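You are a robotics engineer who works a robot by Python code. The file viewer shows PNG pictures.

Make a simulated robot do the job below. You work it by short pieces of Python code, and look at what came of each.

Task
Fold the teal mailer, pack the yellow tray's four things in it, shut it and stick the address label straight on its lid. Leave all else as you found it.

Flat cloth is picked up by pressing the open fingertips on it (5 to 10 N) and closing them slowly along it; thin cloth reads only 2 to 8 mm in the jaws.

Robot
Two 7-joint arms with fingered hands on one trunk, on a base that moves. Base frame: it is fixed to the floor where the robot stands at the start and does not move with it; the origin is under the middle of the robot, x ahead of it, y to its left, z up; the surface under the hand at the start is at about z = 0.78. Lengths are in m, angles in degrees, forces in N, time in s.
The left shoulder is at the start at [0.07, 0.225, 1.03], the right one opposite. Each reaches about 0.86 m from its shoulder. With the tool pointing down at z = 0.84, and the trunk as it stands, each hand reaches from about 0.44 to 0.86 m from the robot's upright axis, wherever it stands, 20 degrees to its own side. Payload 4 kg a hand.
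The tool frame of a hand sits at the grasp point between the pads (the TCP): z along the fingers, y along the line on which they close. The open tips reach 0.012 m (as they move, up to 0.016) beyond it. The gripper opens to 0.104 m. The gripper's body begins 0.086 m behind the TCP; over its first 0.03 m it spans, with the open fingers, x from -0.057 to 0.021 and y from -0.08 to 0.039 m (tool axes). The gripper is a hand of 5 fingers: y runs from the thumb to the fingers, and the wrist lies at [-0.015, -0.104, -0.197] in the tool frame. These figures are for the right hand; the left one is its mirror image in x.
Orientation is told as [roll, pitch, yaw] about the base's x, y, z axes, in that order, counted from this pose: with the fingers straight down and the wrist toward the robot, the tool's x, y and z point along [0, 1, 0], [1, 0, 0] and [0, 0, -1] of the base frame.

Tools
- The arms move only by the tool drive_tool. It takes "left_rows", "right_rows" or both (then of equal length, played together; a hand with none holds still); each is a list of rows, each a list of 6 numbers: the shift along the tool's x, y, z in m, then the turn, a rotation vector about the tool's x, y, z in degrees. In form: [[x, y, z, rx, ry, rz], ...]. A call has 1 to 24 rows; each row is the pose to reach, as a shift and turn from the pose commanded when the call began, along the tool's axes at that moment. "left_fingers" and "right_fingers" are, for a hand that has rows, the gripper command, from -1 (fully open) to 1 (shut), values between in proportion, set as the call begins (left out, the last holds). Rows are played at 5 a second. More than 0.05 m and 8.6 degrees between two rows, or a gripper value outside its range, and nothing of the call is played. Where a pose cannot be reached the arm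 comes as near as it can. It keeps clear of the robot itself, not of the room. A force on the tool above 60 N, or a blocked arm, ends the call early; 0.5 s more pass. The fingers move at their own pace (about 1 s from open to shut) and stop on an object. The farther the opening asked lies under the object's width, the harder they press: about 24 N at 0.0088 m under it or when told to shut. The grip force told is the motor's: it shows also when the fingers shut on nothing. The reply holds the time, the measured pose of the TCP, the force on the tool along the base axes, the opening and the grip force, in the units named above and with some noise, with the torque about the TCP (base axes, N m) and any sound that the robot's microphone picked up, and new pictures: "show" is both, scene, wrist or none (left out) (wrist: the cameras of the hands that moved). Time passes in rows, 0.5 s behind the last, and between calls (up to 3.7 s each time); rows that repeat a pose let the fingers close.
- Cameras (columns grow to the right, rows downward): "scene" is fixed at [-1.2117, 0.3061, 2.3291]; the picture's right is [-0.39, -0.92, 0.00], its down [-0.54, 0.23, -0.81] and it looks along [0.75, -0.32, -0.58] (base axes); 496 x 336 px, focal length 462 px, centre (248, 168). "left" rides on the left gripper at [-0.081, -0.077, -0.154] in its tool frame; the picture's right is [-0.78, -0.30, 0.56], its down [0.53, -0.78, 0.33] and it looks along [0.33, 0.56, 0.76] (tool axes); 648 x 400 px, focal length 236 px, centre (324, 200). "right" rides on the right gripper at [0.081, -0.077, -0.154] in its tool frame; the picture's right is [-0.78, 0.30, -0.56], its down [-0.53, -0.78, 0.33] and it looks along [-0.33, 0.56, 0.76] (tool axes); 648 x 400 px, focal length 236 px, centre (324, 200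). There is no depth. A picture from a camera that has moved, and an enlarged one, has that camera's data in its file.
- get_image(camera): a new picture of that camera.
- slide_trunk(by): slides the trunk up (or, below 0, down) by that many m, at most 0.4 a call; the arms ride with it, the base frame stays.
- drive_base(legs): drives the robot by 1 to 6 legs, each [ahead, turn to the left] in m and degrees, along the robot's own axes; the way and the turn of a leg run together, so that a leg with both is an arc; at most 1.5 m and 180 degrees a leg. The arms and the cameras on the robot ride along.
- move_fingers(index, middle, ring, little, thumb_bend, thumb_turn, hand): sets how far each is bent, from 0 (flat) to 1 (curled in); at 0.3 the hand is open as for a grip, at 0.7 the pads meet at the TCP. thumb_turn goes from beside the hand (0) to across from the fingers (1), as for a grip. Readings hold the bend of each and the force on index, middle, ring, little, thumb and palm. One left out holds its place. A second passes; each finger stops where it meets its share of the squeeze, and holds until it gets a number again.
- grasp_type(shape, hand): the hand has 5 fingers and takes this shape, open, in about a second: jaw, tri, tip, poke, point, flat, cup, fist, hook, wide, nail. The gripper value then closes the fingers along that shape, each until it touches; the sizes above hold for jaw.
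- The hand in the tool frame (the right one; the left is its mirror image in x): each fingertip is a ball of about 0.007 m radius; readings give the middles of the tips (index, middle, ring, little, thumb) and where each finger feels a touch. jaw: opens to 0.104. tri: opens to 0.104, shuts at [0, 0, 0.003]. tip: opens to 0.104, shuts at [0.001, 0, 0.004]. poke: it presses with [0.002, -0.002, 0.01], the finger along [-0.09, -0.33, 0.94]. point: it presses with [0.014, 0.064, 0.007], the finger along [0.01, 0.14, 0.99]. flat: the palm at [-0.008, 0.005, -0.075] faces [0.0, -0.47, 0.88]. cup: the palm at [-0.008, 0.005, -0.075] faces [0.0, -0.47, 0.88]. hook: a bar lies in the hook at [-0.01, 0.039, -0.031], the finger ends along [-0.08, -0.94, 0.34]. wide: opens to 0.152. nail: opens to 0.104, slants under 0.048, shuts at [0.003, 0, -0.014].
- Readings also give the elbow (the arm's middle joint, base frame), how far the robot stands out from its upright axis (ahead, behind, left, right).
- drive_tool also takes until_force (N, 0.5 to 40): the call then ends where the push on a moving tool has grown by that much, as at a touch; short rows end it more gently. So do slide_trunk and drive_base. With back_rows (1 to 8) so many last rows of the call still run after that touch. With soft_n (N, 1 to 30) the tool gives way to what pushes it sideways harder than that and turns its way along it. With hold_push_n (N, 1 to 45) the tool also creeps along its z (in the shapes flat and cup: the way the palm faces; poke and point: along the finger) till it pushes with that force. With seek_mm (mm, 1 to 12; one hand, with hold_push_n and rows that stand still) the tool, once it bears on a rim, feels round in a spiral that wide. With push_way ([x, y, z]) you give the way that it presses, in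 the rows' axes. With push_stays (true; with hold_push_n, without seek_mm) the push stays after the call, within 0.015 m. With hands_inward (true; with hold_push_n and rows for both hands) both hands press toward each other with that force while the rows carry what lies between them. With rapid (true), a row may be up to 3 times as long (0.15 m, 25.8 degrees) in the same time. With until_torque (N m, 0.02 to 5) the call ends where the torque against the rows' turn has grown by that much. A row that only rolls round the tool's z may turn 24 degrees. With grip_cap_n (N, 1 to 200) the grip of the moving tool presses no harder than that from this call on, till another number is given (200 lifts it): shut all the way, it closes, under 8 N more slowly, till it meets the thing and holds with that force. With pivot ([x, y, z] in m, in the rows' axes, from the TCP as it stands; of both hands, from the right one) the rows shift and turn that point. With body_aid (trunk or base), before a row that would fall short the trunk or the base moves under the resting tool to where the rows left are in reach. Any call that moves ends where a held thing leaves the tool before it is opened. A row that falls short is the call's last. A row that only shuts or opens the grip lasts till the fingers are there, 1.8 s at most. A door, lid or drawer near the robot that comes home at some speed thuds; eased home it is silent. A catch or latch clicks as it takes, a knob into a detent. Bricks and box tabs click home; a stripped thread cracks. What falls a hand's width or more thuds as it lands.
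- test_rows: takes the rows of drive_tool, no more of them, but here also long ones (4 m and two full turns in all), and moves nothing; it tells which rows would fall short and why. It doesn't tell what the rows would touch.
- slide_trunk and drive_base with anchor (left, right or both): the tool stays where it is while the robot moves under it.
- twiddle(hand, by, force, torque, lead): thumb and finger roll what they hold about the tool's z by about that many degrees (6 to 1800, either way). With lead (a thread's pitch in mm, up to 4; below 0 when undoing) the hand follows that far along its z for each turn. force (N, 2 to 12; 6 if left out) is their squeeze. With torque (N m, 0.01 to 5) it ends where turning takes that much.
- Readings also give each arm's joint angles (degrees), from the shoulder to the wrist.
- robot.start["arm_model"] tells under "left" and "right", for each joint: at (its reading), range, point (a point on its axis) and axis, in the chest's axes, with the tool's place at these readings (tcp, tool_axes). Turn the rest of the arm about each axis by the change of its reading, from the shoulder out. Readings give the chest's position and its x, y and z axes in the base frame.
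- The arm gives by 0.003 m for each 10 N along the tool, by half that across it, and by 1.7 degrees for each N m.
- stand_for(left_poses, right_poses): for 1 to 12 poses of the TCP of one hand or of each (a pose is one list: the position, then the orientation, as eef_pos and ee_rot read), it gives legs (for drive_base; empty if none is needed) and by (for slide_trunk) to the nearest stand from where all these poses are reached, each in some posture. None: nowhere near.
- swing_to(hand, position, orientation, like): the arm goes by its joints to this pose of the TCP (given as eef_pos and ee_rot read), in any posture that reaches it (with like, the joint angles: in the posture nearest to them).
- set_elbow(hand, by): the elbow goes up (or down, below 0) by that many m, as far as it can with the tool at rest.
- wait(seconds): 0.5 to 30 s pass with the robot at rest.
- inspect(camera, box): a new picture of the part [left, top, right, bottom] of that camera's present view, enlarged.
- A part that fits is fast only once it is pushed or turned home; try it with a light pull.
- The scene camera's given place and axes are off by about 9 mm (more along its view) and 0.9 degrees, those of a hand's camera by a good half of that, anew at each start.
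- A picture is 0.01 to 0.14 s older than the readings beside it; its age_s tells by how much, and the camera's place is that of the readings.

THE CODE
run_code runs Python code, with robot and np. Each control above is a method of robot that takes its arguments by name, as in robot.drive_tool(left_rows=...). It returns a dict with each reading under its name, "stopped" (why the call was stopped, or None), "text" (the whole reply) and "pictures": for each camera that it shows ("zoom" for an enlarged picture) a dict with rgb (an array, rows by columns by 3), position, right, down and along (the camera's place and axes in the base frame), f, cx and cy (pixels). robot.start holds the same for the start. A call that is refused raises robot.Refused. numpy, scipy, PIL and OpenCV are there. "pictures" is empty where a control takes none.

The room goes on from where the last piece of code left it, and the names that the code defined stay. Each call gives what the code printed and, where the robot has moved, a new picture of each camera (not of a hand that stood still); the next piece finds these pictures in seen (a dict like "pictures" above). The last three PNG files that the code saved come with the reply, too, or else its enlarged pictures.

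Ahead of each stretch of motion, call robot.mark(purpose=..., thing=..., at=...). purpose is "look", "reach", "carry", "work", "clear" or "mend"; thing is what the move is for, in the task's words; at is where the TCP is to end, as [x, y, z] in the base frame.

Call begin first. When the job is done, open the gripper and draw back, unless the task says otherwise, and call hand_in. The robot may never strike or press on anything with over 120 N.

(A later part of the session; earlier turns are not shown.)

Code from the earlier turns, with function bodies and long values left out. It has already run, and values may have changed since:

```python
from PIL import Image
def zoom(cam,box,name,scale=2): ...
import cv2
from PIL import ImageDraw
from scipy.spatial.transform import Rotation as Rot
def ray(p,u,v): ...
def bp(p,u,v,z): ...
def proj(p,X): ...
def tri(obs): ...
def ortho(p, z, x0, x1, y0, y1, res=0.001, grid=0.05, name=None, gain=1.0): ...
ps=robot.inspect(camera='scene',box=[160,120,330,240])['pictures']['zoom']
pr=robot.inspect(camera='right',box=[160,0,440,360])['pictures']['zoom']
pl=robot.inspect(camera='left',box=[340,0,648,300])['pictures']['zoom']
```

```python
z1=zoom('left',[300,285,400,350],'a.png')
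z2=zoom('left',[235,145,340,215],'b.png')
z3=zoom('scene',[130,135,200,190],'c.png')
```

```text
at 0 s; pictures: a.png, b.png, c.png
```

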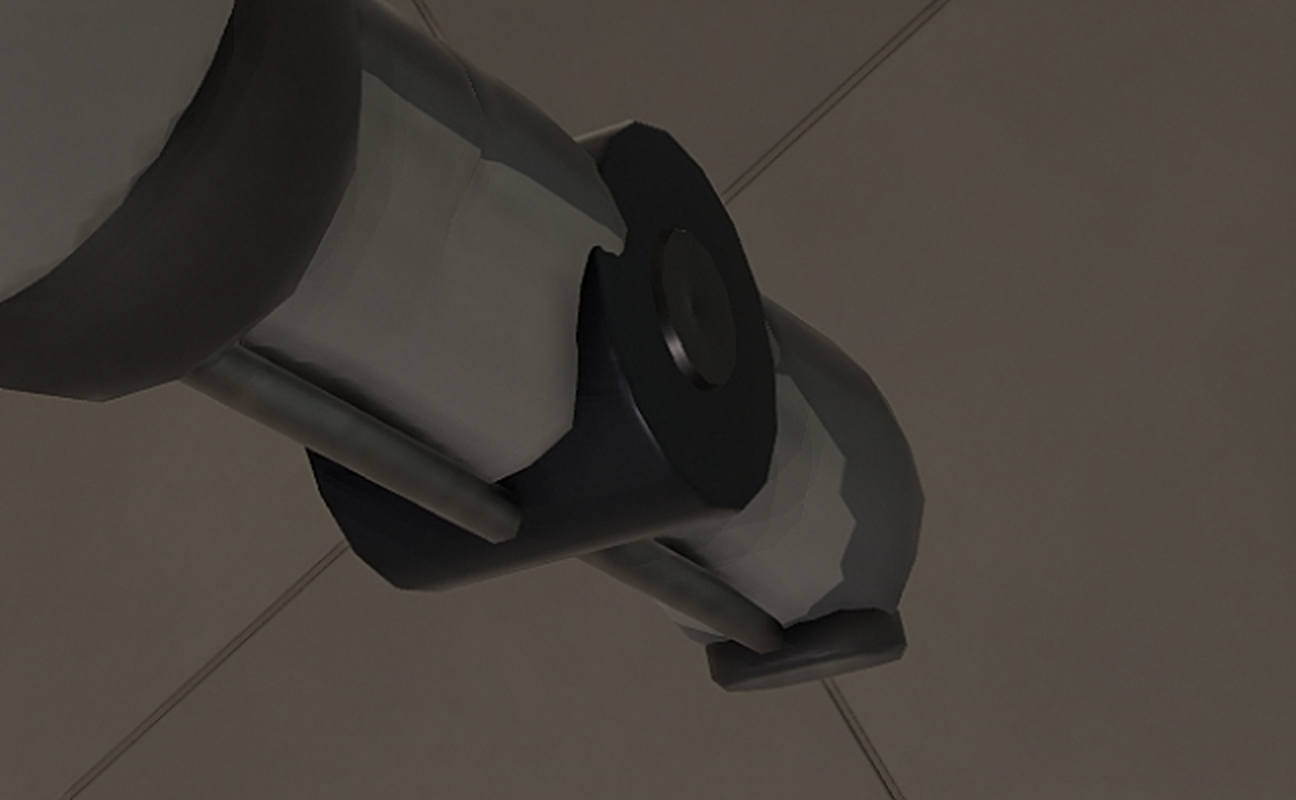

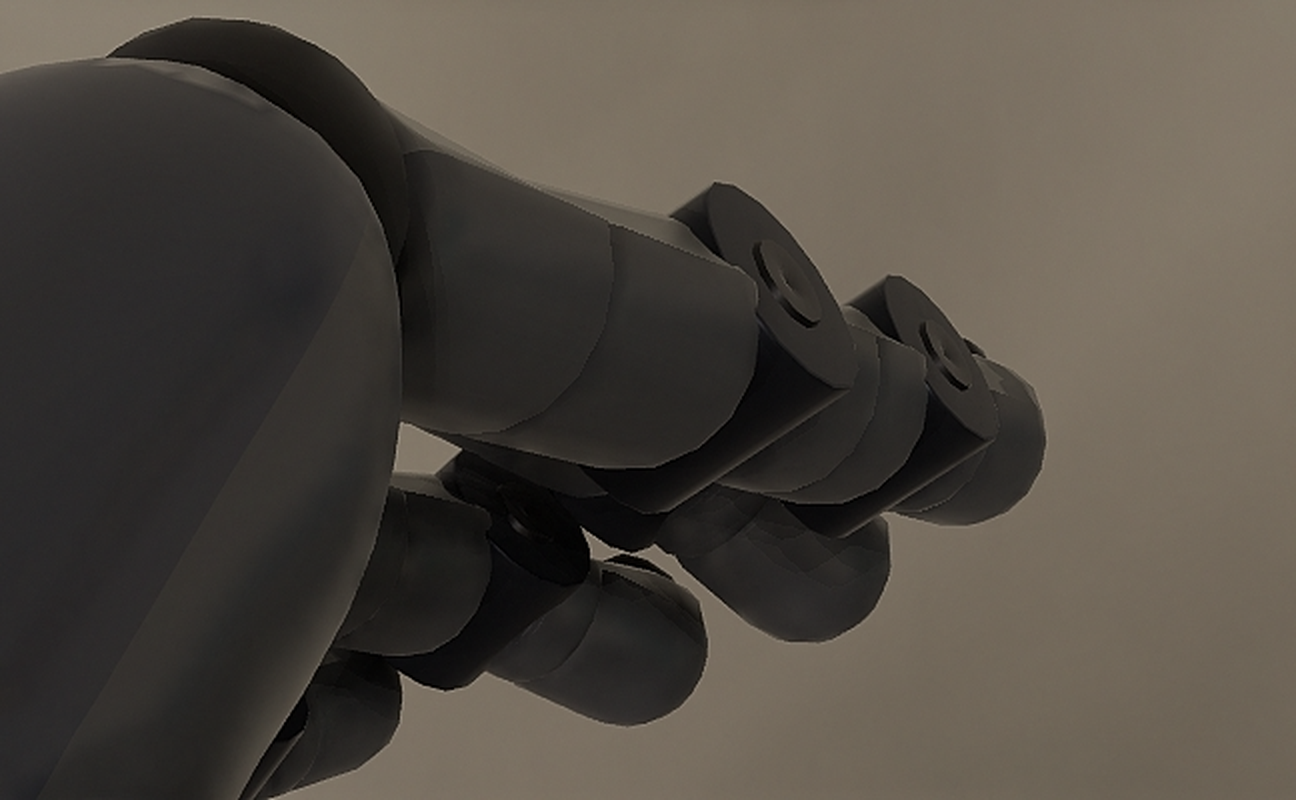

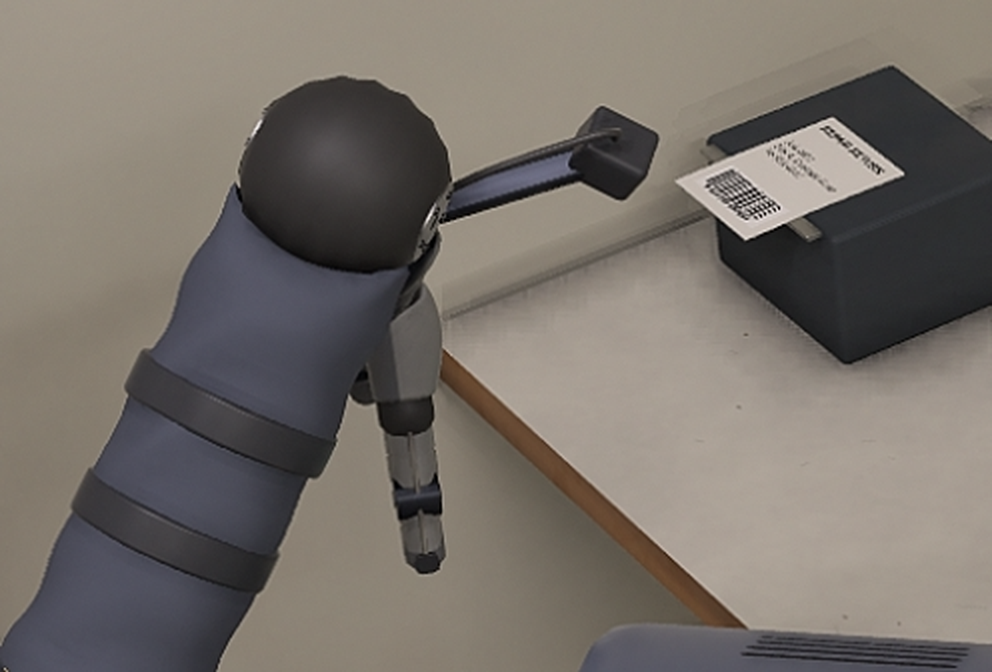

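```python
R0=np.array([[0,1,0],[1,0,0],[0,0,-1.]]).T
def rpy2R(e): return Rot.from_euler('xyz',e,degrees=True).as_matrix()@R0
def R2rpy(R): return Rot.from_matrix(R@R0.T).as_euler('xyz',degrees=True)
def Rz(a): return Rot.from_euler('z',a,degrees=True).as_matrix()
def Rx(a): return Rot.from_euler('x',a,degrees=True).as_matrix()
def Ry(a): return Rot.from_euler('y',a,degrees=True).as_matrix()
HW=-75.5
RW=Rz(HW)   # work -> base
def toB(p): return np.asarray(p,float)@RW.T
def toW(p): return np.asarray(p,float)@RW
def camW(p):
    q=dict(p)
    for k in ['position','right','down','along']: q[k]=toW(p[k])
    return q
def fullres(cam,k=3,box=None):
    # tiles of the camera's view, in work frame
    Wd,H=(496,336) if cam=='scene' else (648,400)
    if box is None: box=[0,0,Wd,H]
    tw,th=Wd/k,H/k
    nx=max(1,int(np.ceil((box[2]-box[0])/tw*1.02-0.03)));ny=max(1,int(np.ceil((box[3]-box[1])/th*1.02-0.03)))
    out=[]
    for x in (np.linspace(box[0],box[2]-tw,nx) if nx>1 else [min(max((box[0]+box[2]-tw)/2,0),Wd-tw)]):
        for y in (np.linspace(box[1],box[3]-th,ny) if ny>1 else [min(max((box[1]+box[3]-th)/2,0),H-th)]):
            out.append(camW(robot.inspect(camera=cam,box=[float(x),float(y),float(x+tw),float(y+th)])['pictures']['zoom']))
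    return out
def orthoM(tiles,z,x0,x1,y0,y1,res=0.0005,grid=0.05,name=None,gain=1.3):
    xs=x1-(np.arange(int(round((x1-x0)/res)))+.5)*res;ys=y1-(np.arange(int(round((y1-y0)/res)))+.5)*res
    Y,X=np.meshgrid(ys,xs);P=np.stack([X,Y,np.full_like(X,z)],-1)
    out=np.zeros(X.shape+(3,),np.uint8);best=np.zeros(X.shape)
    for p in tiles:
        uv=proj(p,P).astype(np.float32);h,w=p['rgb'].shape[:2]
        m=np.minimum(np.minimum(uv[...,0],w-uv[...,0]),np.minimum(uv[...,1],h-uv[...,1]))
        m[((P-p['position'])@p['along'])<=0]=-1
        im=cv2.remap(p['rgb'],uv[...,0]-0.5,uv[...,1]-0.5,cv2.INTER_CUBIC,borderMode=cv2.BORDER_REPLICATE)
        s=m>best;out[s]=im[s];best[s]=m[s]
    I=Image.fromarray(np.clip(out*float(gain),0,255).astype(np.uint8));D=ImageDraw.Draw(I,'RGBA')
    if grid:
        for x in np.arange(np.ceil(x0/grid)*grid,x1,grid):
            r=(x1-x)/res;D.line([(0,r),(I.width,r)],fill=(255,255,0,50));D.text((2,r),'%.2f'%x,fill=(255,0,0,255))
        for y in np.arange(np.ceil(y0/grid)*grid,y1,grid):
            c=(y1-y)/res;D.line([(c,0),(c,I.height)],fill=(255,255,0,50));D.text((c+1,2),'%.2f'%y,fill=(255,0,0,255))
    if name:I.save(name)
    return I
T0r=fullres('right',3,[160,0,440,360]);T0l=fullres('left',3,[340,0,648,300]);T0s=fullres('scene',6,[165,125,330,235])
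print(len(T0r),len(T0l),len(T0s))
orthoM(T0r,0.78,0.28,0.84,0.12,0.76,name='a.png')
orthoM(T0s,0.78,0.28,0.84,0.06,0.70,name='b.png')
orthoM(T0l,0.78,0.28,0.84,0.42,1.06,name='c.png')
```

```text
6 6 6
at 0 s; pictures: a.png, b.png, c.png
```

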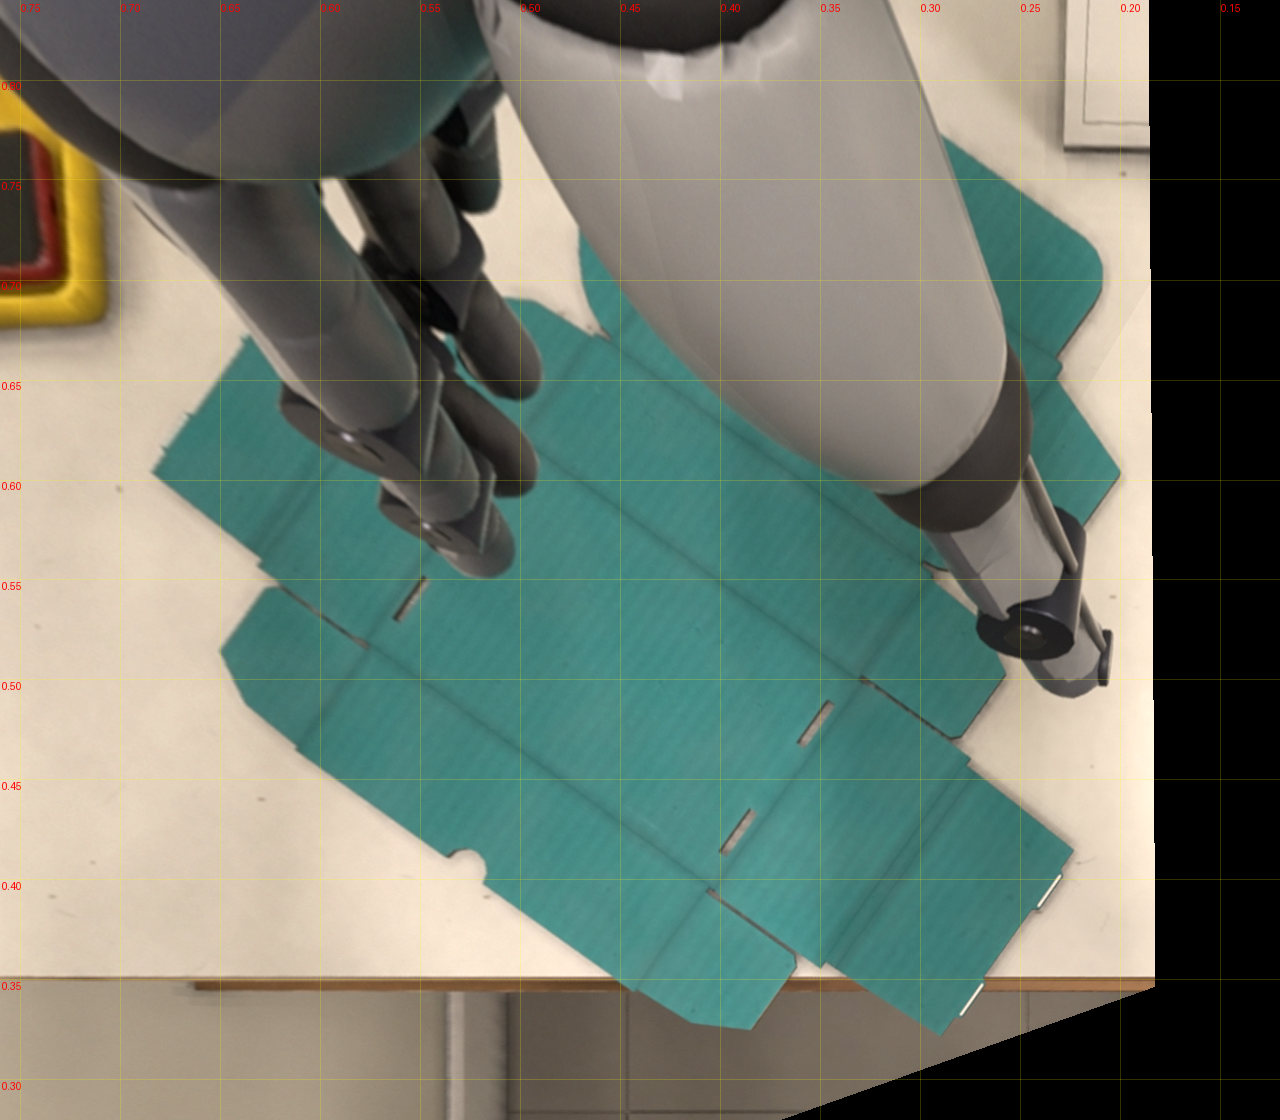

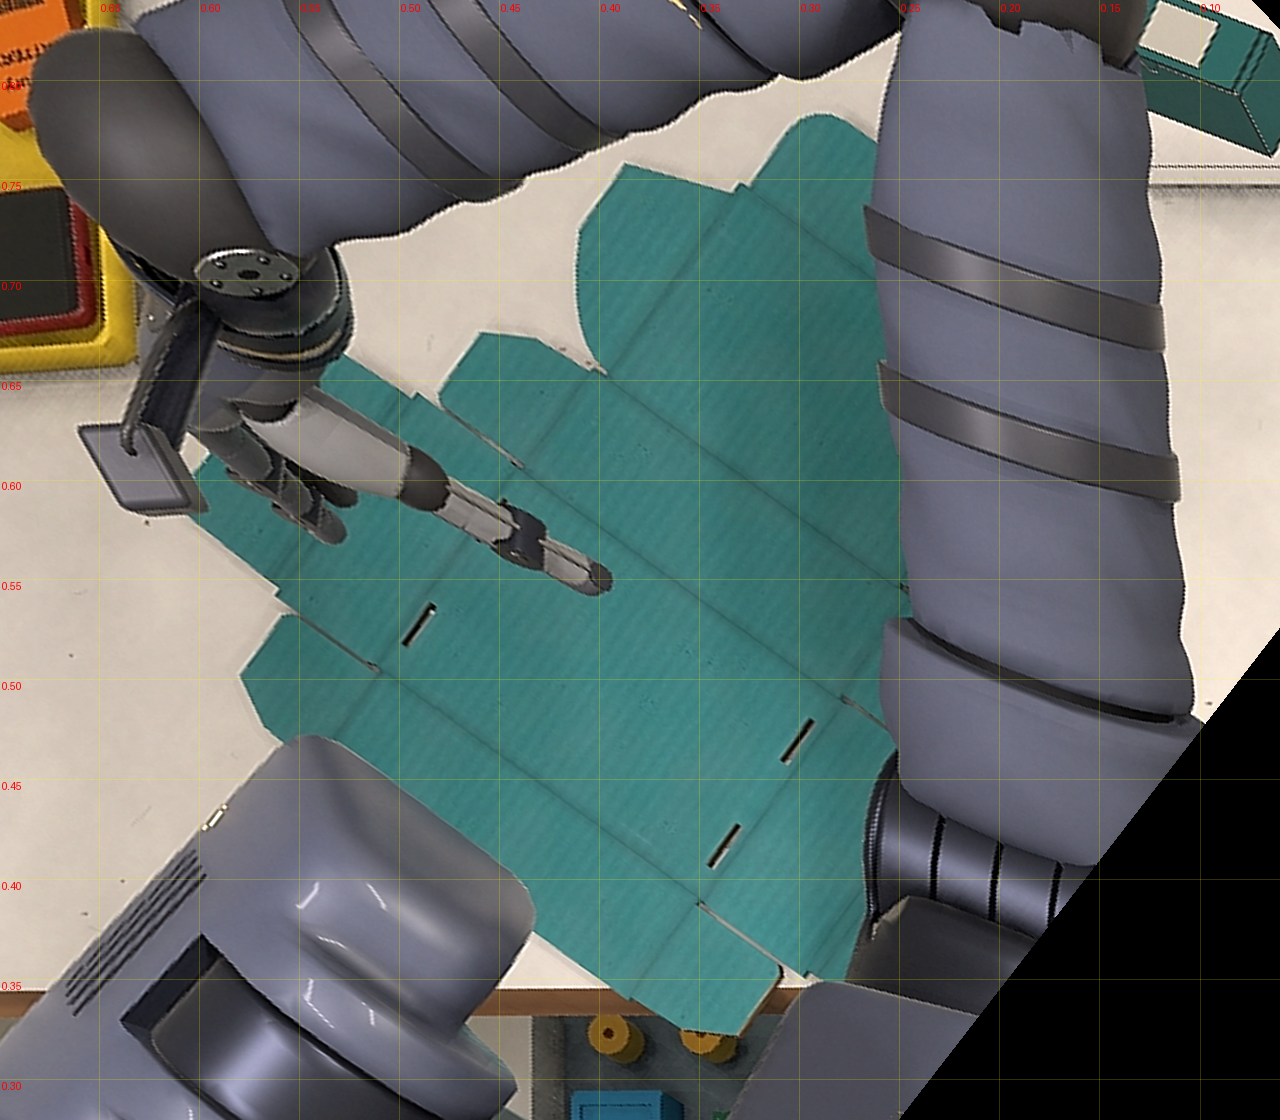

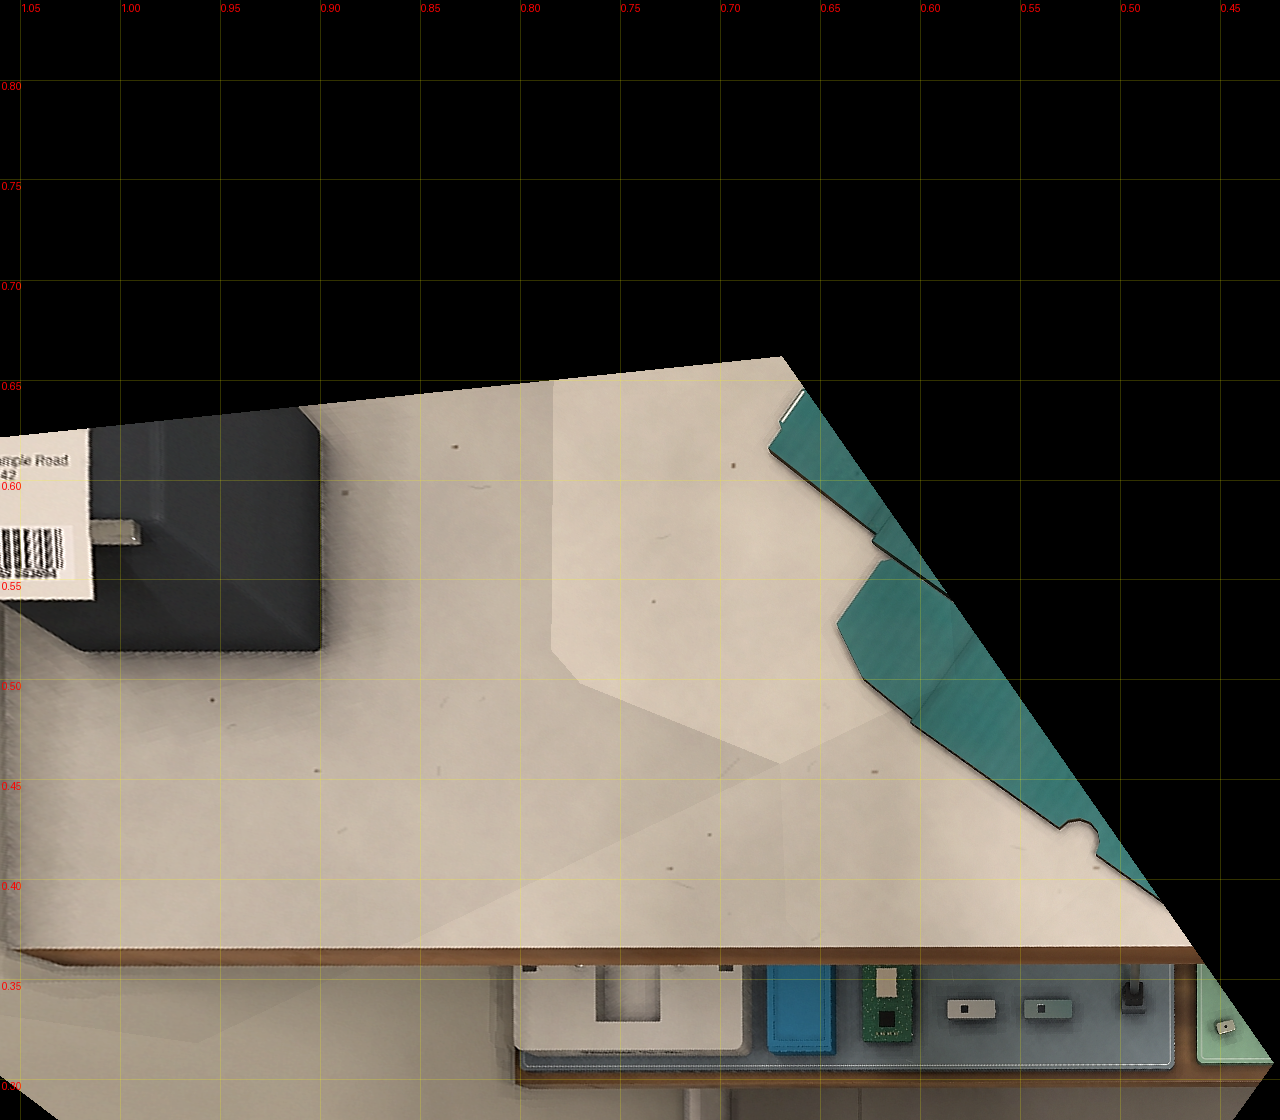

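```python
from scipy.optimize import least_squares
from scipy.spatial.transform import Slerp
AM=robot.start['arm_model']
def fk(h,q,full=False):
    m=AM[h];R=np.eye(3);t=np.zeros(3);pts=[]
    for i in range(7):
        a=np.array(m['axis'][i]);a=a/np.linalg.norm(a);p=np.array(m['point'][i])
        pts.append(R@p+t)
        Ri=Rot.from_rotvec(a*np.radians(q[i]-m['at'][i])).as_matrix()
        t=R@(p-Ri@p)+t;R=R@Ri
    P=R@np.array(m['tcp'])+t;Rt=R@np.array(m['tool_axes']).T
    return (P,Rt,np.array(pts)) if full else (P,Rt)
def ik(h,P,R,q0,w=0.0005):
    rg=np.array(AM[h]['range']);q0=np.clip(np.array(q0,float),rg[:,0]+.01,rg[:,1]-.01)
    def f(q):
        p,r=fk(h,q)
        return np.r_[(p-P)*10,Rot.from_matrix(r@R.T).as_rotvec()*2,(q-q0)*w*0.1]
    s=least_squares(f,q0,bounds=(rg[:,0],rg[:,1]))
    p,r,pts=fk(h,s.x,True)
    return s.x,np.linalg.norm(p-P),np.degrees(np.linalg.norm(Rot.from_matrix(r@R.T).as_rotvec())),pts
def ori(yaw=0,tilt=0,roll=0):
    # work frame; tilt>0: fingers swing toward the side that tool y points to (forward); roll about that forward axis
    return Rz(yaw)@Rx(roll)@Ry(-tilt)@R0
S={'last':robot.start}
CMD={}
def meas(h,r=None):
    r=r or S['last']
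    return toW(r[h+'_eef_pos']),RW.T@rpy2R(r[h+'_ee_rot'])
def sync(h=None):
    for k in ([h] if h else ['left','right']): CMD[k]=meas(k)
sync()
def tips(h,r=None):
    r=r or S['last'];p,R=meas(h,r)
    return np.array(r[h+'_fingertips'])@R.T+p
def show(r=None,hands=('left','right')):
    r=r or S['last']
    np.set_printoptions(precision=4,suppress=True,linewidth=160)
    x,y,hd=r['robot x, y, heading']
    print('t',r['time'],'stopped:',r['stopped'],'| base',toW([x,y,0])[:2],round(hd-HW,1),'chest z',r['chest position'][2])
    for h in hands:
        p,R=meas(h,r)
        print(h,'p',p,'rpy',np.round(R2rpy(R),1),'F',np.round(toW(r[h+'_contact_force']),1),'M',np.round(toW(r[h+'_moment']),2),'w',r[h+'_grip_width'],'gf',r[h+'_finger_force'],'ff',r[h+'_finger forces'])
        print('    q',r[h+'_joint angles'],'elbow',toW(r[h+'_elbow']))
    known=('time','left_','right_','trunk travel','robot x','stands out','chest ')
    for l in r['text'].split('\n'):
        if l.strip() and (not l.startswith(known) or 'touch' in l or 'mean' in l): print('  >>',l)
# IK study for a stand
def study(h,poses,bx,by,cz,q0):
    q=q0
    for n,p,R in poses:
        q,e,a,pts=ik(h,np.array(p)-[bx,by,cz],R,q)
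        print(n,np.round(q),'err %.3f %.1f'%(e,a),'elbow',np.round(pts[3]+[bx,by,cz],2),'wrist',np.round(pts[5]+[bx,by,cz],2))
Yb=0.40;Xb=0.388
tipflat=np.array([0.01,0.106,-0.025])
def at(tip_local,target,R): return np.array(target)-R@np.array(tip_local)
PR=[]
for n,t,R in [('back',[Xb+.11,Yb-.08,.79],ori(95,15)),('backup',[Xb+.05,Yb-.08,.83],ori(95,15)),('front',[Xb-.11,Yb-.03,.765],ori(50,28)),('frontup',[Xb-.05,Yb-.03,.83],ori(50,20)),('side',[Xb-.05,Yb-.15,.765],ori(40,28)),('sideup',[Xb-.02,Yb-.11,.83],ori(80,15))]:
    PR.append((n,at(tipflat,t,R),R))
PR.append(('pinch',[Xb,Yb-.1,.82],ori(90,0)))
PL=[('first',[.515,.49,.79],ori(-35)),('hold',[Xb-.023,Yb+.055,.79],ori(0)),('tilt',[Xb-.023,Yb+.055,.79],ori(0,18)),('pinch',[Xb,Yb+.1,.82],ori(-90))]
for bx,cz in [(-0.1,1.10),(-0.12,1.13)]:
    print(bx,cz)
    study('right',PR,bx,Yb,cz,[40,40,0,90,60,-40,0]);study('left',PL,bx,Yb,cz,[40,40,0,90,60,-40,0])
print(robot.start['text'])
```

```text
-0.1 1.1
back [ 53.  16. -18.  39.  76. -95. -94.] err 0.000 0.0 elbow [0.23 0.09 0.92] wrist [0.54 0.08 0.9 ]
backup [ 40.  22. -14.  70.  80. -99. -77.] err 0.000 0.0 elbow [0.18 0.06 0.88] wrist [0.48 0.08 0.94]
front [-30.  -5.   8. 127.  59. -66. -71.] err 0.000 0.0 elbow [-0.18  0.2   0.81] wrist [0.13 0.15 0.82]
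frontup [-12.  -4.   6. 134.  43. -85. -47.] err 0.000 0.0 elbow [-0.08  0.2   0.77] wrist [0.19 0.16 0.92]
side [-20.  -5.  26. 120.  65. -73. -70.] err 0.000 0.0 elbow [-0.13  0.19  0.78] wrist [0.15 0.06 0.82]
sideup [  16.   16.   10.  102.   69. -106.  -64.] err 0.000 0.0 elbow [0.08 0.08 0.8 ] wrist [0.35 0.04 0.94]
pinch [  32.    8.  -11.  100.   55. -113.  -53.] err 0.000 0.0 elbow [0.16 0.13 0.83] wrist [0.4  0.2  1.02]
first [ 44.  21. -38.  89.  41. -75.   3.] err 0.000 0.0 elbow [0.2  0.73 0.89] wrist [0.44 0.56 0.99]
hold [  25.   13.  -43.  121.    1. -104.   45.] err 0.000 0.0 elbow [0.12 0.69 0.81] wrist [0.26 0.47 0.99]
tilt [ 19.  19. -52. 127. -17. -90.  52.] err 0.000 0.0 elbow [0.08 0.72 0.8 ] wrist [0.2  0.47 0.95]
pinch [  36.   19.  -22.  100.   67. -102.  -47.] err 0.000 0.0 elbow [0.17 0.73 0.86] wrist [0.4  0.6  1.02]
-0.12 1.13
back [  65.    9.   -9.    7.   63.  -89. -112.] err 0.002 0.5 elbow [0.25 0.12 1.01] wrist [0.54 0.08 0.9 ]
backup [  69.   10.   -4.    2.   57.  -99. -112.] err 0.029 9.2 elbow [0.26 0.12 1.03] wrist [0.54 0.07 0.92]
front [  27.   10.   49.    2.   61. -101. -139.] err 0.131 41.6 elbow [0.11 0.1  0.85] wrist [0.25 0.06 0.57]
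frontup [  52.   10.   79.    2.    2.  -99. -105.] err 0.149 47.2 elbow [0.2  0.1  0.93] wrist [0.44 0.05 0.74]
side [  32.   21.  114.    2.   -0. -100. -132.] err 0.116 36.8 elbow [0.1  0.04 0.87] wrist [ 0.26 -0.06  0.62]
sideup [  65.   15.  107.    2.  -47. -106. -111.] err 0.082 25.2 elbow [0.23 0.07 0.99] wrist [ 0.5  -0.    0.86]
pinch [  76.   -4.  109.    2.  -72. -101.  -94.] err 0.079 24.4 elbow [0.27 0.18 1.04] wrist [0.57 0.21 0.97]
first [ 44.  18. -38.  81.  40. -70.  -2.] err 0.000 0.0 elbow [0.18 0.72 0.91] wrist [0.44 0.56 0.99]
hold [ 22.  11. -41. 116.  -1. -97.  42.] err 0.000 0.0 elbow [0.09 0.68 0.83] wrist [0.26 0.47 0.99]
tilt [ 15.  17. -48. 121. -19. -82.  50.] err 0.000 0.0 elbow [0.05 0.71 0.82] wrist [0.2  0.47 0.95]
pinch [ 35.  18. -23.  94.  64. -99. -53.] err 0.000 0.0 elbow [0.15 0.72 0.88] wrist [0.4  0.6  1.02]
time: 0.0
left_eef_pos: [0.6102, 0.019, 1.0564]
left_ee_rot: [0.0, 0.0, 0.0]
left_contact_force: [0.0, 0.1, -0.1]
left_moment: [-0.01, -0.04, 0.04]
left_grip_width: 0.1033
left_finger_force: 0.1
left_shape: jaw
left_bend: [0.3, 0.3, 0.3, 0.3, 0.3, 0.97]
left_finger forces: [0.0, 0.0, 0.0, 0.0, 0.1, 0.0]
left_fingertips: [[-0.0054, 0.0588, 0.0028], [0.011, 0.059, 0.0036], [0.0282, 0.0604, -0.0008], [0.0427, 0.0569, -0.0188], [0.0007, -0.0579, 0.002]]
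left_joint angles: [87.0, 1.4, -39.2, 77.1, 33.2, -115.2, 42.4]
left_elbow: [0.4024, 0.2176, 1.0296]
right_eef_pos: [0.3906, -0.3264, 1.0072]
right_ee_rot: [0.0, 0.1, 0.0]
right_contact_force: [0.9, 0.0, -0.3]
right_moment: [0.0, -0.01, 0.01]
right_grip_width: 0.1033
right_finger_force: 0.0
right_shape: jaw
right_bend: [0.3, 0.3, 0.3, 0.3, 0.3, 0.97]
right_finger forces: [0.0, 0.0, 0.0, 0.0, 0.0, 0.1]
right_fingertips: [[0.0061, 0.0575, 0.003], [-0.0113, 0.0584, 0.0038], [-0.0274, 0.0587, -0.0004], [-0.0434, 0.0578, -0.0188], [0.0003, -0.0597, 0.0018]]
right_joint angles: [22.4, 121.3, 1.5, 131.3, 105.3, -59.7, 41.7]
right_elbow: [0.0227, -0.5064, 1.1985]
trunk travel left (down, up): [-0.525, 0.415]
robot x, y, heading: [0.0, -0.0053, 0.1]
stands out: [0.686, 0.27, 0.308, 0.588]
chest position: [0.0001, 0.0006, 1.0295]
chest axes: [[1.0, 0.0, -0.0002], [0.0, 1.0, 0.0002], [0.0002, -0.0002, 1.0]]
at 0 s; pictures: none, as the robot has not moved
```

```python
def ik_nat(h,P,R,q0=None):
    # redundancy: keep joints near the middle of their range
    rg=np.array(AM[h]['range']);mid=rg.mean(1);half=(rg[:,1]-rg[:,0])/2
    best=None
    for s0 in ([q0] if q0 is not None else [])+[[30,40,0,90,60,-60,0],[30,60,-20,100,80,-60,-40]]:
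        def f(q):
            p,r=fk(h,q)
            return np.r_[(p-P)*50,Rot.from_matrix(r@R.T).as_rotvec()*10,0.15*((q-mid)/half)**3]
        s=least_squares(f,np.clip(s0,rg[:,0]+1,rg[:,1]-1),bounds=(rg[:,0],rg[:,1]),max_nfev=60)
        if best is None or s.cost<best.cost: best=s
    p,r,pts=fk(h,best.x,True)
    return best.x,np.linalg.norm(p-P),np.degrees(np.linalg.norm(Rot.from_matrix(r@R.T).as_rotvec())),pts
def study(h,poses,bx,by,cz,hd=0):
    for n,p,R in poses:
        q,e,a,pts=ik_nat(h,Rz(-hd)@(np.array(p)-[bx,by,cz]),Rz(-hd)@R)
        pts=pts@Rz(hd).T+[bx,by,cz]
        print('%-8s'%n,np.round(q),'err %.3f %.1f'%(e,a),'elbow',np.round(pts[3],2),'wrist',np.round(pts[5],2))
for bx,cz in [(-0.04,1.20),(-0.07,1.15)]:
    print(bx,cz)
    study('right',PR,bx,Yb,cz);study('left',PL,bx,Yb,cz)
```

```text
-0.04 1.2
back     [ 44.  26. -44.  47. 101. -78. -99.] err 0.000 0.0 elbow [0.25 0.04 0.99] wrist [0.54 0.08 0.9 ]
backup   [ 35.  39. -45.  75. 103. -73. -85.] err 0.000 0.0 elbow [ 0.19 -0.02  0.99] wrist [0.48 0.08 0.94]
front    [ -7.  54. -63. 111.  88.  14. -64.] err 0.000 0.0 elbow [ 0.01 -0.08  0.99] wrist [0.13 0.15 0.82]
frontup  [  4.  60. -60. 126.  -2. -21.  39.] err 0.000 0.0 elbow [ 0.05 -0.1   1.02] wrist [0.19 0.16 0.92]
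side     [ -4.  65. -63. 106.  73.  23. -34.] err 0.000 0.0 elbow [ 0.03 -0.12  1.04] wrist [0.15 0.06 0.82]
sideup   [  5.  51. -24. 102.  97. -59. -72.] err 0.000 0.0 elbow [ 0.07 -0.08  0.99] wrist [0.35 0.04 0.94]
pinch    [ 45.  45. -66. 106.  83. -60. -42.] err 0.000 0.0 elbow [ 0.21 -0.05  1.03] wrist [0.4  0.2  1.02]
first    [ 44.  34. -63.  94.  41. -54.  20.] err 0.000 0.0 elbow [0.23 0.79 1.  ] wrist [0.44 0.56 0.99]
hold     [  4.  13. -43. 121. -13. -88.  44.] err 0.000 0.0 elbow [0.07 0.69 0.88] wrist [0.26 0.47 0.99]
tilt     [ -5.  17. -48. 122. -35. -71.  53.] err 0.000 0.0 elbow [0.01 0.71 0.88] wrist [0.2  0.47 0.95]
pinch    [ 45.  45. -66. 106.  83. -60. -42.] err 0.000 0.0 elbow [0.21 0.85 1.03] wrist [0.4  0.6  1.02]
-0.07 1.15
back     [ 51.  26. -47.  45. 103. -81. -96.] err 0.000 0.0 elbow [0.24 0.04 0.97] wrist [0.54 0.08 0.9 ]
backup   [ 43.  39. -48.  74. 106. -75. -82.] err 0.000 0.0 elbow [ 0.19 -0.02  0.97] wrist [0.48 0.08 0.94]
front    [-10.  56. -52. 120. -47.  -9.  73.] err 0.000 0.0 elbow [-0.02 -0.09  0.95] wrist [0.13 0.15 0.82]
frontup  [  9.  61. -54. 131.  17. -27.  27.] err 0.000 0.0 elbow [ 0.04 -0.11  0.98] wrist [0.19 0.16 0.92]
side     [ -2.  70. -59. 114.  86.  18. -43.] err 0.000 0.0 elbow [ 0.01 -0.13  1.02] wrist [0.15 0.06 0.82]
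sideup   [ 14.  53. -27. 103.  99. -62. -65.] err 0.000 0.0 elbow [ 0.07 -0.08  0.95] wrist [0.35 0.04 0.94]
pinch    [ 55.  45. -67. 104.  89. -63. -41.] err 0.000 0.0 elbow [ 0.21 -0.04  1.01] wrist [0.4  0.2  1.02]
first    [ 53.  34. -67.  93.  48. -57.  20.] err 0.000 0.0 elbow [0.23 0.79 0.99] wrist [0.44 0.56 0.99]
hold     [ 55.  31. -87. 122.  20. -92.  88.] err 0.000 0.0 elbow [0.24 0.78 0.98] wrist [0.26 0.47 0.99]
tilt     [  0.  13. -44. 126. -29. -77.  45.] err 0.000 0.0 elbow [0.02 0.69 0.83] wrist [0.2  0.47 0.95]
pinch    [ 55.  45. -67. 104.  89. -63. -41.] err 0.000 0.0 elbow [0.21 0.84 1.01] wrist [0.4  0.6  1.02]
at 0 s; pictures: none, as the robot has not moved
```

```python
def interp(p0,Ra,wps,vmax=0.036,wmax=7.0,n=None,ease=True,smooth=0):
    # wps: list of (p,R); returns dense timing-sampled poses
    P=[np.array(p0,float)]+[np.array(w[0],float) for w in wps];Rs=[Ra]+[w[1] for w in wps]
    d=[max(np.linalg.norm(P[i+1]-P[i])/vmax,np.degrees(np.linalg.norm(Rot.from_matrix(Rs[i+1]@Rs[i].T).as_rotvec()))/wmax,1e-6) for i in range(len(wps))]
    s=np.r_[0,np.cumsum(d)]
    need=int(np.ceil(s[-1]+(1 if ease and s[-1]>2 else 0)-1e-3))
    if n is None: n=max(need,1)
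    if ease and n>2:
        w=np.ones(n);w[0]=w[-1]=0.5
    else: w=np.ones(n)
    t=np.cumsum(w)/w.sum()*s[-1];t[-1]=s[-1]
    sl=Slerp(s,Rot.from_matrix(np.array(Rs)));P=np.array(P)
    return [(np.array([np.interp(x,s,P[:,k]) for k in range(3)]),sl(min(x,s[-1])).as_matrix()) for x in t]
def rows_of(h,poses):
    p0,Ra=CMD[h]
    return [[float(x) for x in np.r_[Ra.T@(p-p0),np.degrees(Rot.from_matrix(Ra.T@R).as_rotvec())]] for p,R in poses]
def plan(left=None,right=None,vmax=0.036,wmax=7.0,ease=True,n=None,hold=0):
    W_={h:w for h,w in (('left',left),('right',right)) if w is not None}
    if n is None: n=max(len(interp(*CMD[h],w,vmax,wmax,None,ease)) for h,w in W_.items())
    out={h:interp(*CMD[h],w,vmax,wmax,n,ease) for h,w in W_.items()}
    return {h:v+[v[-1]]*hold for h,v in out.items()}
def test(left=None,right=None,**k):
    pl=plan(left,right,**k)
    r=robot.test_rows(**{h+'_rows':rows_of(h,v[:24]) for h,v in pl.items()})
    print(len(list(pl.values())[0]),'rows:',r['text'])
def play(pl,lf=None,rf=None,**kw):
    n=len(list(pl.values())[0]);i=0
    nch=int(np.ceil(n/24));size=int(np.ceil(n/nch))
    while i<n:
        a={h+'_rows':rows_of(h,v[i:i+size]) for h,v in pl.items()}
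        if i==0:
            if lf is not None:a['left_fingers']=lf
            if rf is not None:a['right_fingers']=rf
        r=robot.drive_tool(**a,**kw);S['last']=r
        for h,v in pl.items():
            CMD[h]=v[min(i+size,n)-1]
            pm,Rm=meas(h)
            e=np.linalg.norm(pm-CMD[h][0]);ea=np.degrees(np.linalg.norm(Rot.from_matrix(Rm@CMD[h][1].T).as_rotvec()))
            if r['stopped'] or 'hold_push_n' in kw or 'soft_n' in kw or e>0.005 or ea>2.5:
                if not(r['stopped'] or 'hold_push_n' in kw): print('!!',h,'off by',pm-CMD[h][0],round(ea,1))
                CMD[h]=(pm,Rm)
        if r['stopped']: break
        i+=size
    return r
def go(left=None,right=None,lf=None,rf=None,vmax=0.036,wmax=7.0,ease=True,n=None,hold=0,**kw):
    return play(plan(left,right,vmax,wmax,ease,n,hold),lf,rf,**kw)
def mark(purpose,thing,pW): robot.mark(purpose=purpose,thing=thing,at=[float(x) for x in toB(pW)])
def do(r):
    S['last']=r;return r

mark('reach','teal mailer',[0.515,0.49,0.79])
r=do(robot.slide_trunk(by=0.17,anchor='both'));show(r);sync()
hd=75.5
pL=Rz(hd)@np.array([0.47,0.10,1.02]);RL=ori(hd-35)
test(left=[(pL,RL)])
```

```text
t 3.0 stopped: None | base [ 0.0051 -0.0013] 75.6 chest z 1.1999
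left p [0.1348 0.5957 1.0529] rpy [ 0.   0.  75.5] F [ 0.2 -0.3 -0.8] M [ 0.01 -0.02 -0.03] w 0.1033 gf 0.0 ff [0.0, 0.0, 0.1, 0.0, 0.1, 0.0]
    q [65.7, 7.7, -46.4, 90.6, 26.3, -104.8, 48.0] elbow [-0.1522  0.4271  1.0761]
right p [0.414  0.2959 1.0074] rpy [-0.   0.1 75.5] F [ 0.8 -0.9  1. ] M [0.03 0.01 0.  ] w 0.1033 gf 0.0 ff [0.1, 0.0, 0.0, 0.1, 0.1, 0.0]
    q [12.5, 108.7, -20.1, 142.4, 61.4, -49.4, 63.9] elbow [ 0.5387 -0.0691  1.2985]
6 rows: every row is in reach
left fingertips at the last pose, as now bent (base frame): [[0.514, 0.063, 1.02], [0.524, 0.076, 1.019], [0.535, 0.089, 1.023], [0.541, 0.103, 1.042], [0.421, 0.135, 1.021]]
at 3 s; pictures: scene
```

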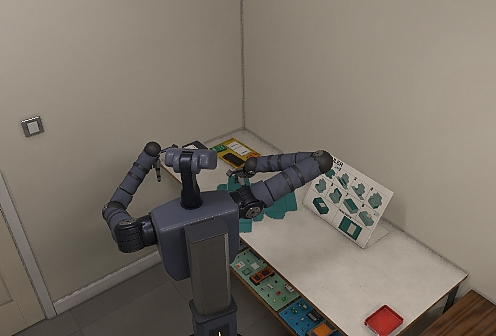

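```python
pR=Rz(hd)@np.array([0.47,-0.27,1.0]);RR=ori(hd+25)
r=go(left=[(pL,RL)],right=[(pR,RR)],lf=0.23);show(r)
print(r['stands out'])
T1r=fullres('right',3,[100,0,520,400])
orthoM(T1r,0.78,0.28,0.92,0.12,1.06,res=0.0007,name='a.png')
```

```text
t 4.9 stopped: None | base [ 0.0051 -0.0013] 75.6 chest z 1.1994
left p [0.0204 0.481  1.0239] rpy [ 0.2  0.2 40.6] F [-0.1 -0.2  0.4] M [0.01 0.03 0.02] w 0.0396 gf 0.0 ff [0.1, 0.0, 0.0, 0.0, 0.1, 0.1]
    q [50.3, 34.1, -38.4, 125.7, 53.5, -96.8, 27.9] elbow [-0.3123  0.3862  1.0331]
right p [0.3782 0.3884 0.9988] rpy [  0.1  -0.2 100.5] F [0.9 0.4 0.3] M [0.03 0.   0.01] w 0.1039 gf 0.0 ff [0.0, 0.1, 0.1, 0.0, 0.0, 0.0]
    q [-31.5, 118.3, 19.0, 125.8, 77.2, -30.8, 37.8] elbow [0.5389 0.0386 1.3285]
  >> left joints allow a turn about the tool's z of: [210.0, -130.0]
  >> right joints allow a turn about the tool's z of: [140.0, 0.0]
[0.551, 0.27, 0.477, 0.594]
at 5 s; pictures: scene, right, left, a.png
```

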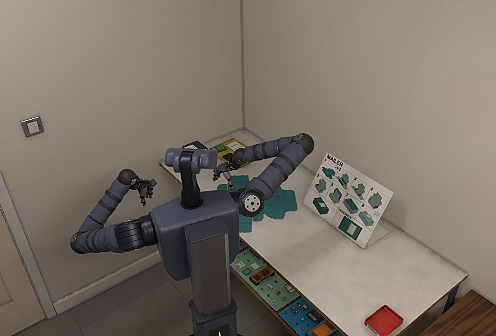

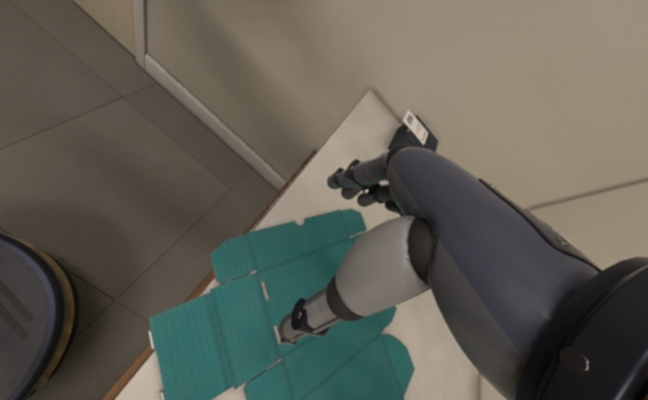

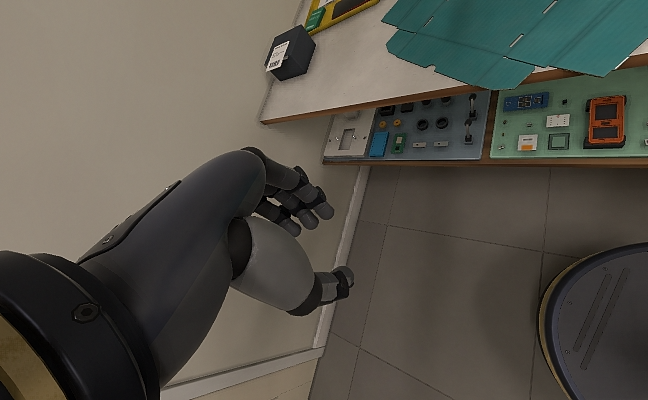

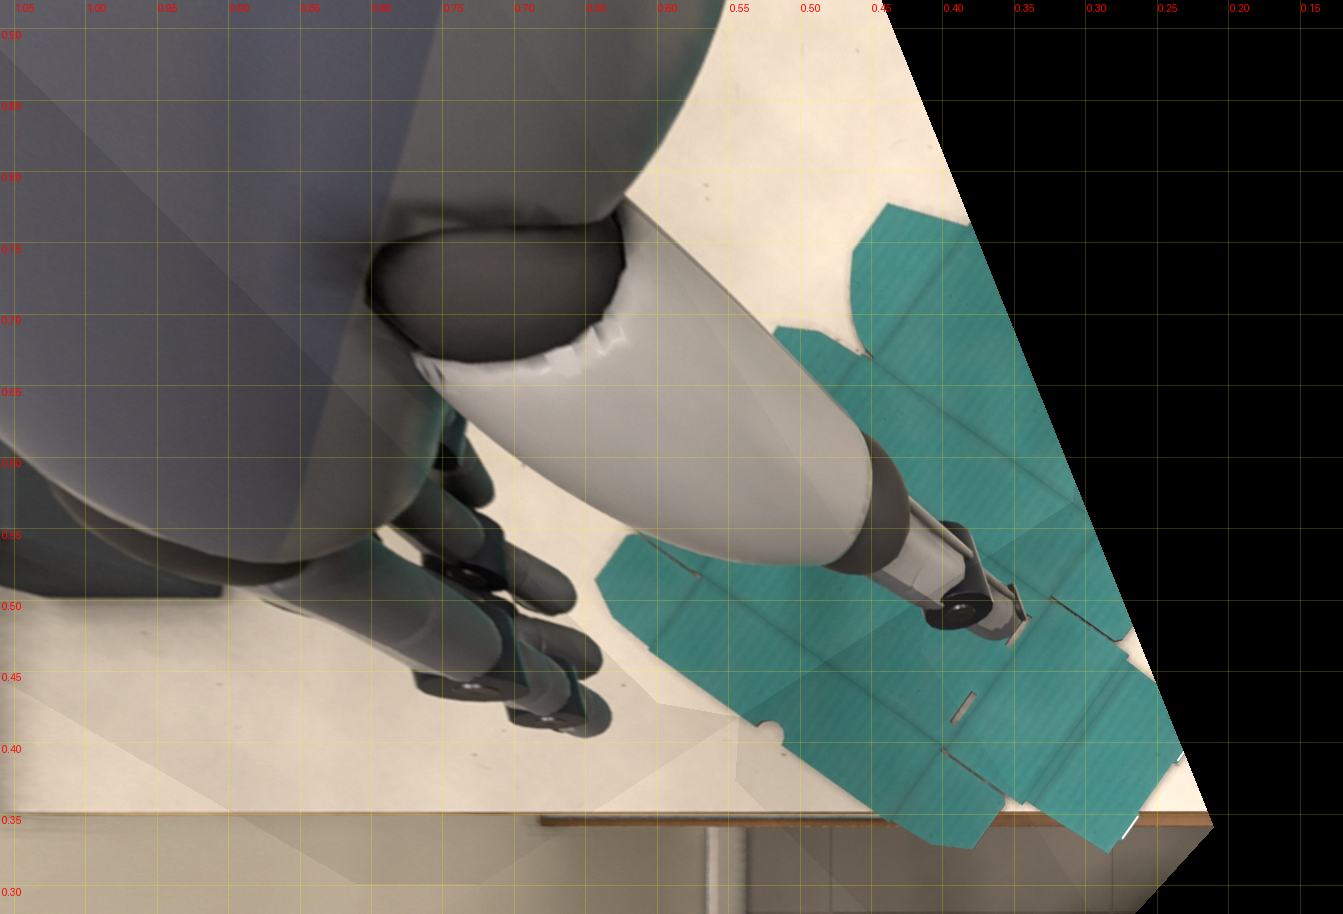

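```python
T1l=fullres('left',3,[250,0,648,130])
orthoM(T1l,0.78,0.28,0.84,0.12,0.76,name='a.png')
mark('reach','teal mailer',[0.515,0.49,0.79])
r=do(robot.drive_base(legs=[[0.08,23],[0.32,0],[0,-98.6]]));show(r);sync()
print(r['stands out'])
```

```text
t 12.5 stopped: None | base [-0.0451  0.3964] -0.4 chest z 1.2009
left p [0.4273 0.4954 1.0247] rpy [  0.    0.  -35.5] F [ 1.   0.3 -0.4] M [-0.01 -0.02  0.  ] w 0.0398 gf 0.1 ff [0.0, 0.0, 0.1, 0.0, 0.0, 0.1]
    q [50.1, 34.2, -38.0, 125.5, 54.1, -96.3, 27.4] elbow [0.2529 0.7966 1.0341]
right p [0.4245 0.1242 1.    ] rpy [ 0.  -0.2 24.8] F [-0.2 -0.1 -0.1] M [ 0.02  0.   -0.01] w 0.1039 gf 0.0 ff [0.0, 0.0, 0.1, 0.1, 0.0, 0.1]
    q [-31.2, 118.1, 18.7, 125.8, 77.4, -30.8, 37.4] elbow [ 0.1211 -0.119   1.3283]
[0.55, 0.27, 0.478, 0.594]
at 12 s; pictures: scene, right, left, a.png
```

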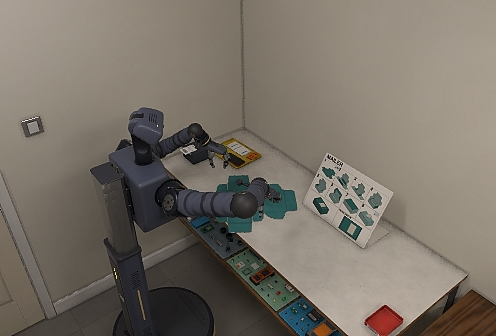

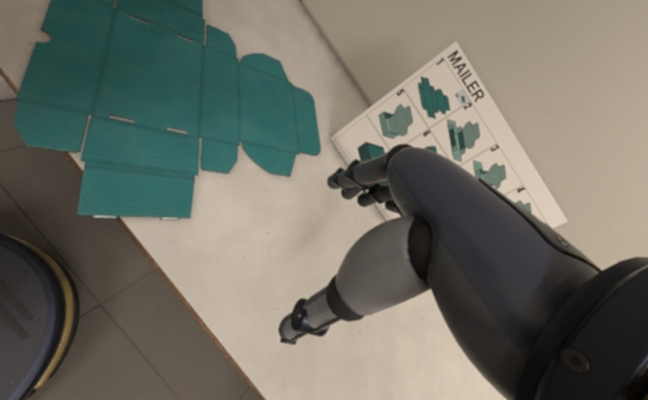

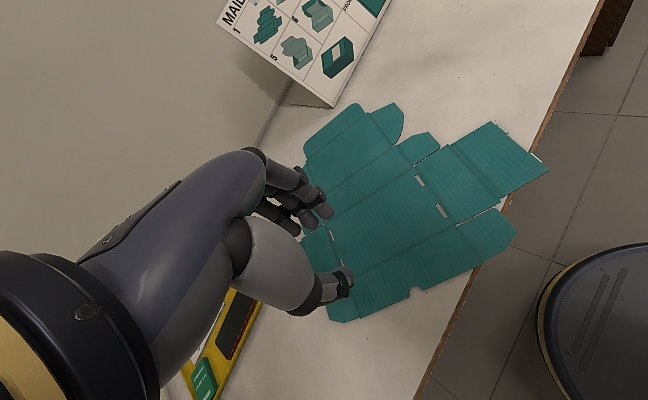

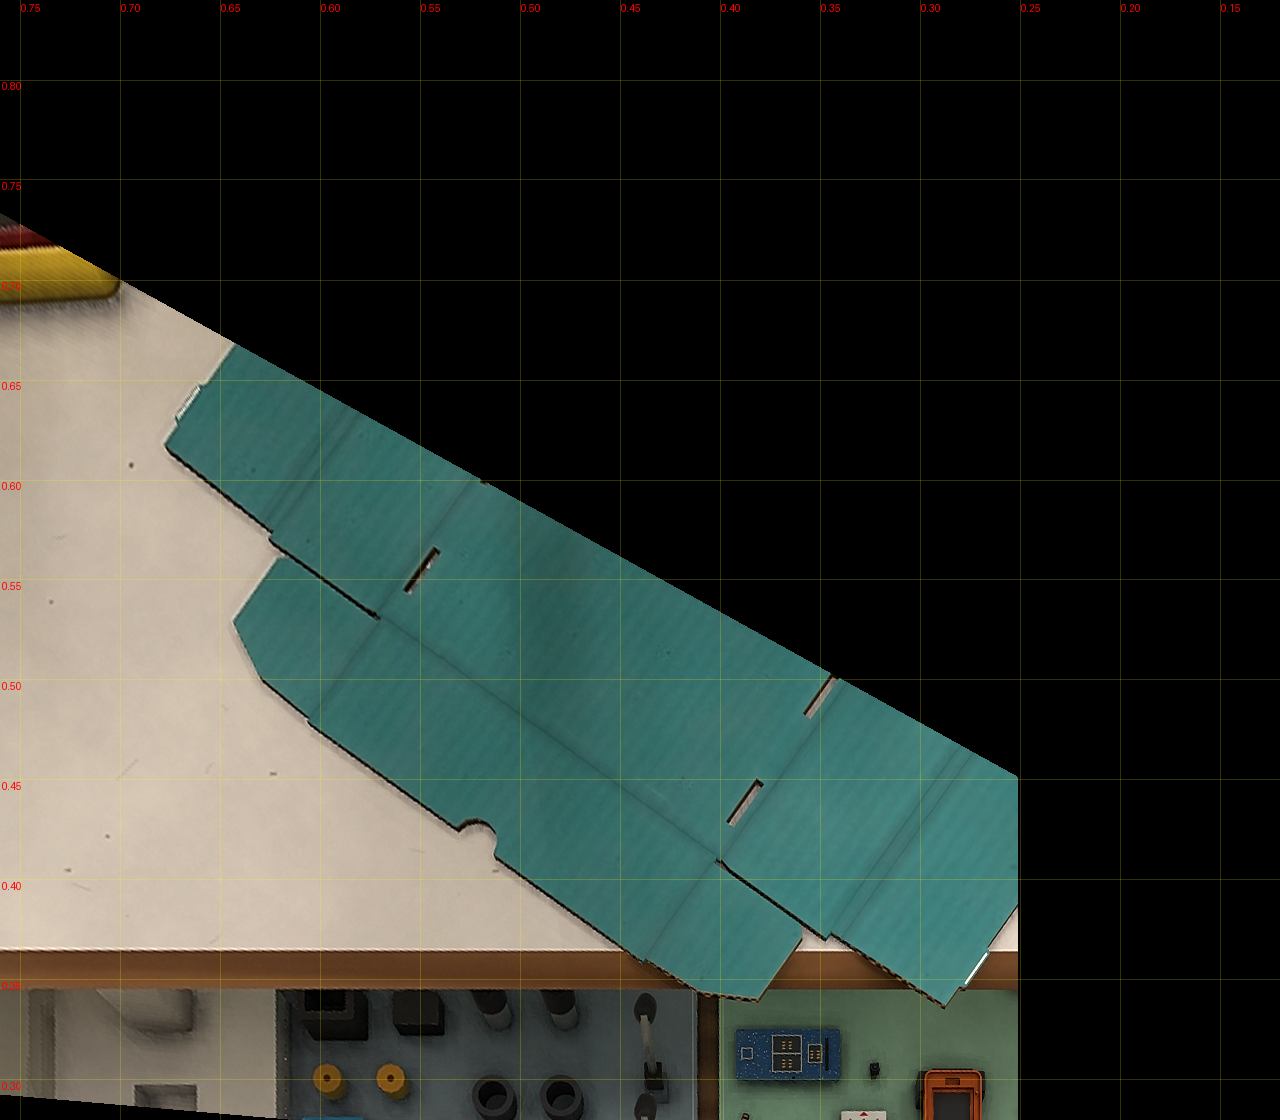

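```python
T2r=fullres('right',3,[0,0,420,260]);T2l=fullres('left',3,[160,80,590,400]);T2s=fullres('scene',6,[165,125,330,235])
orthoM(T2r,0.78,0.28,0.84,0.12,0.76,name='a.png')
orthoM(T2l,0.78,0.28,0.84,0.12,0.76,name='b.png')
orthoM(T2s,0.78,0.28,0.84,0.06,0.70,name='c.png')
```

```text
at 12 s; pictures: a.png, b.png, c.png
```

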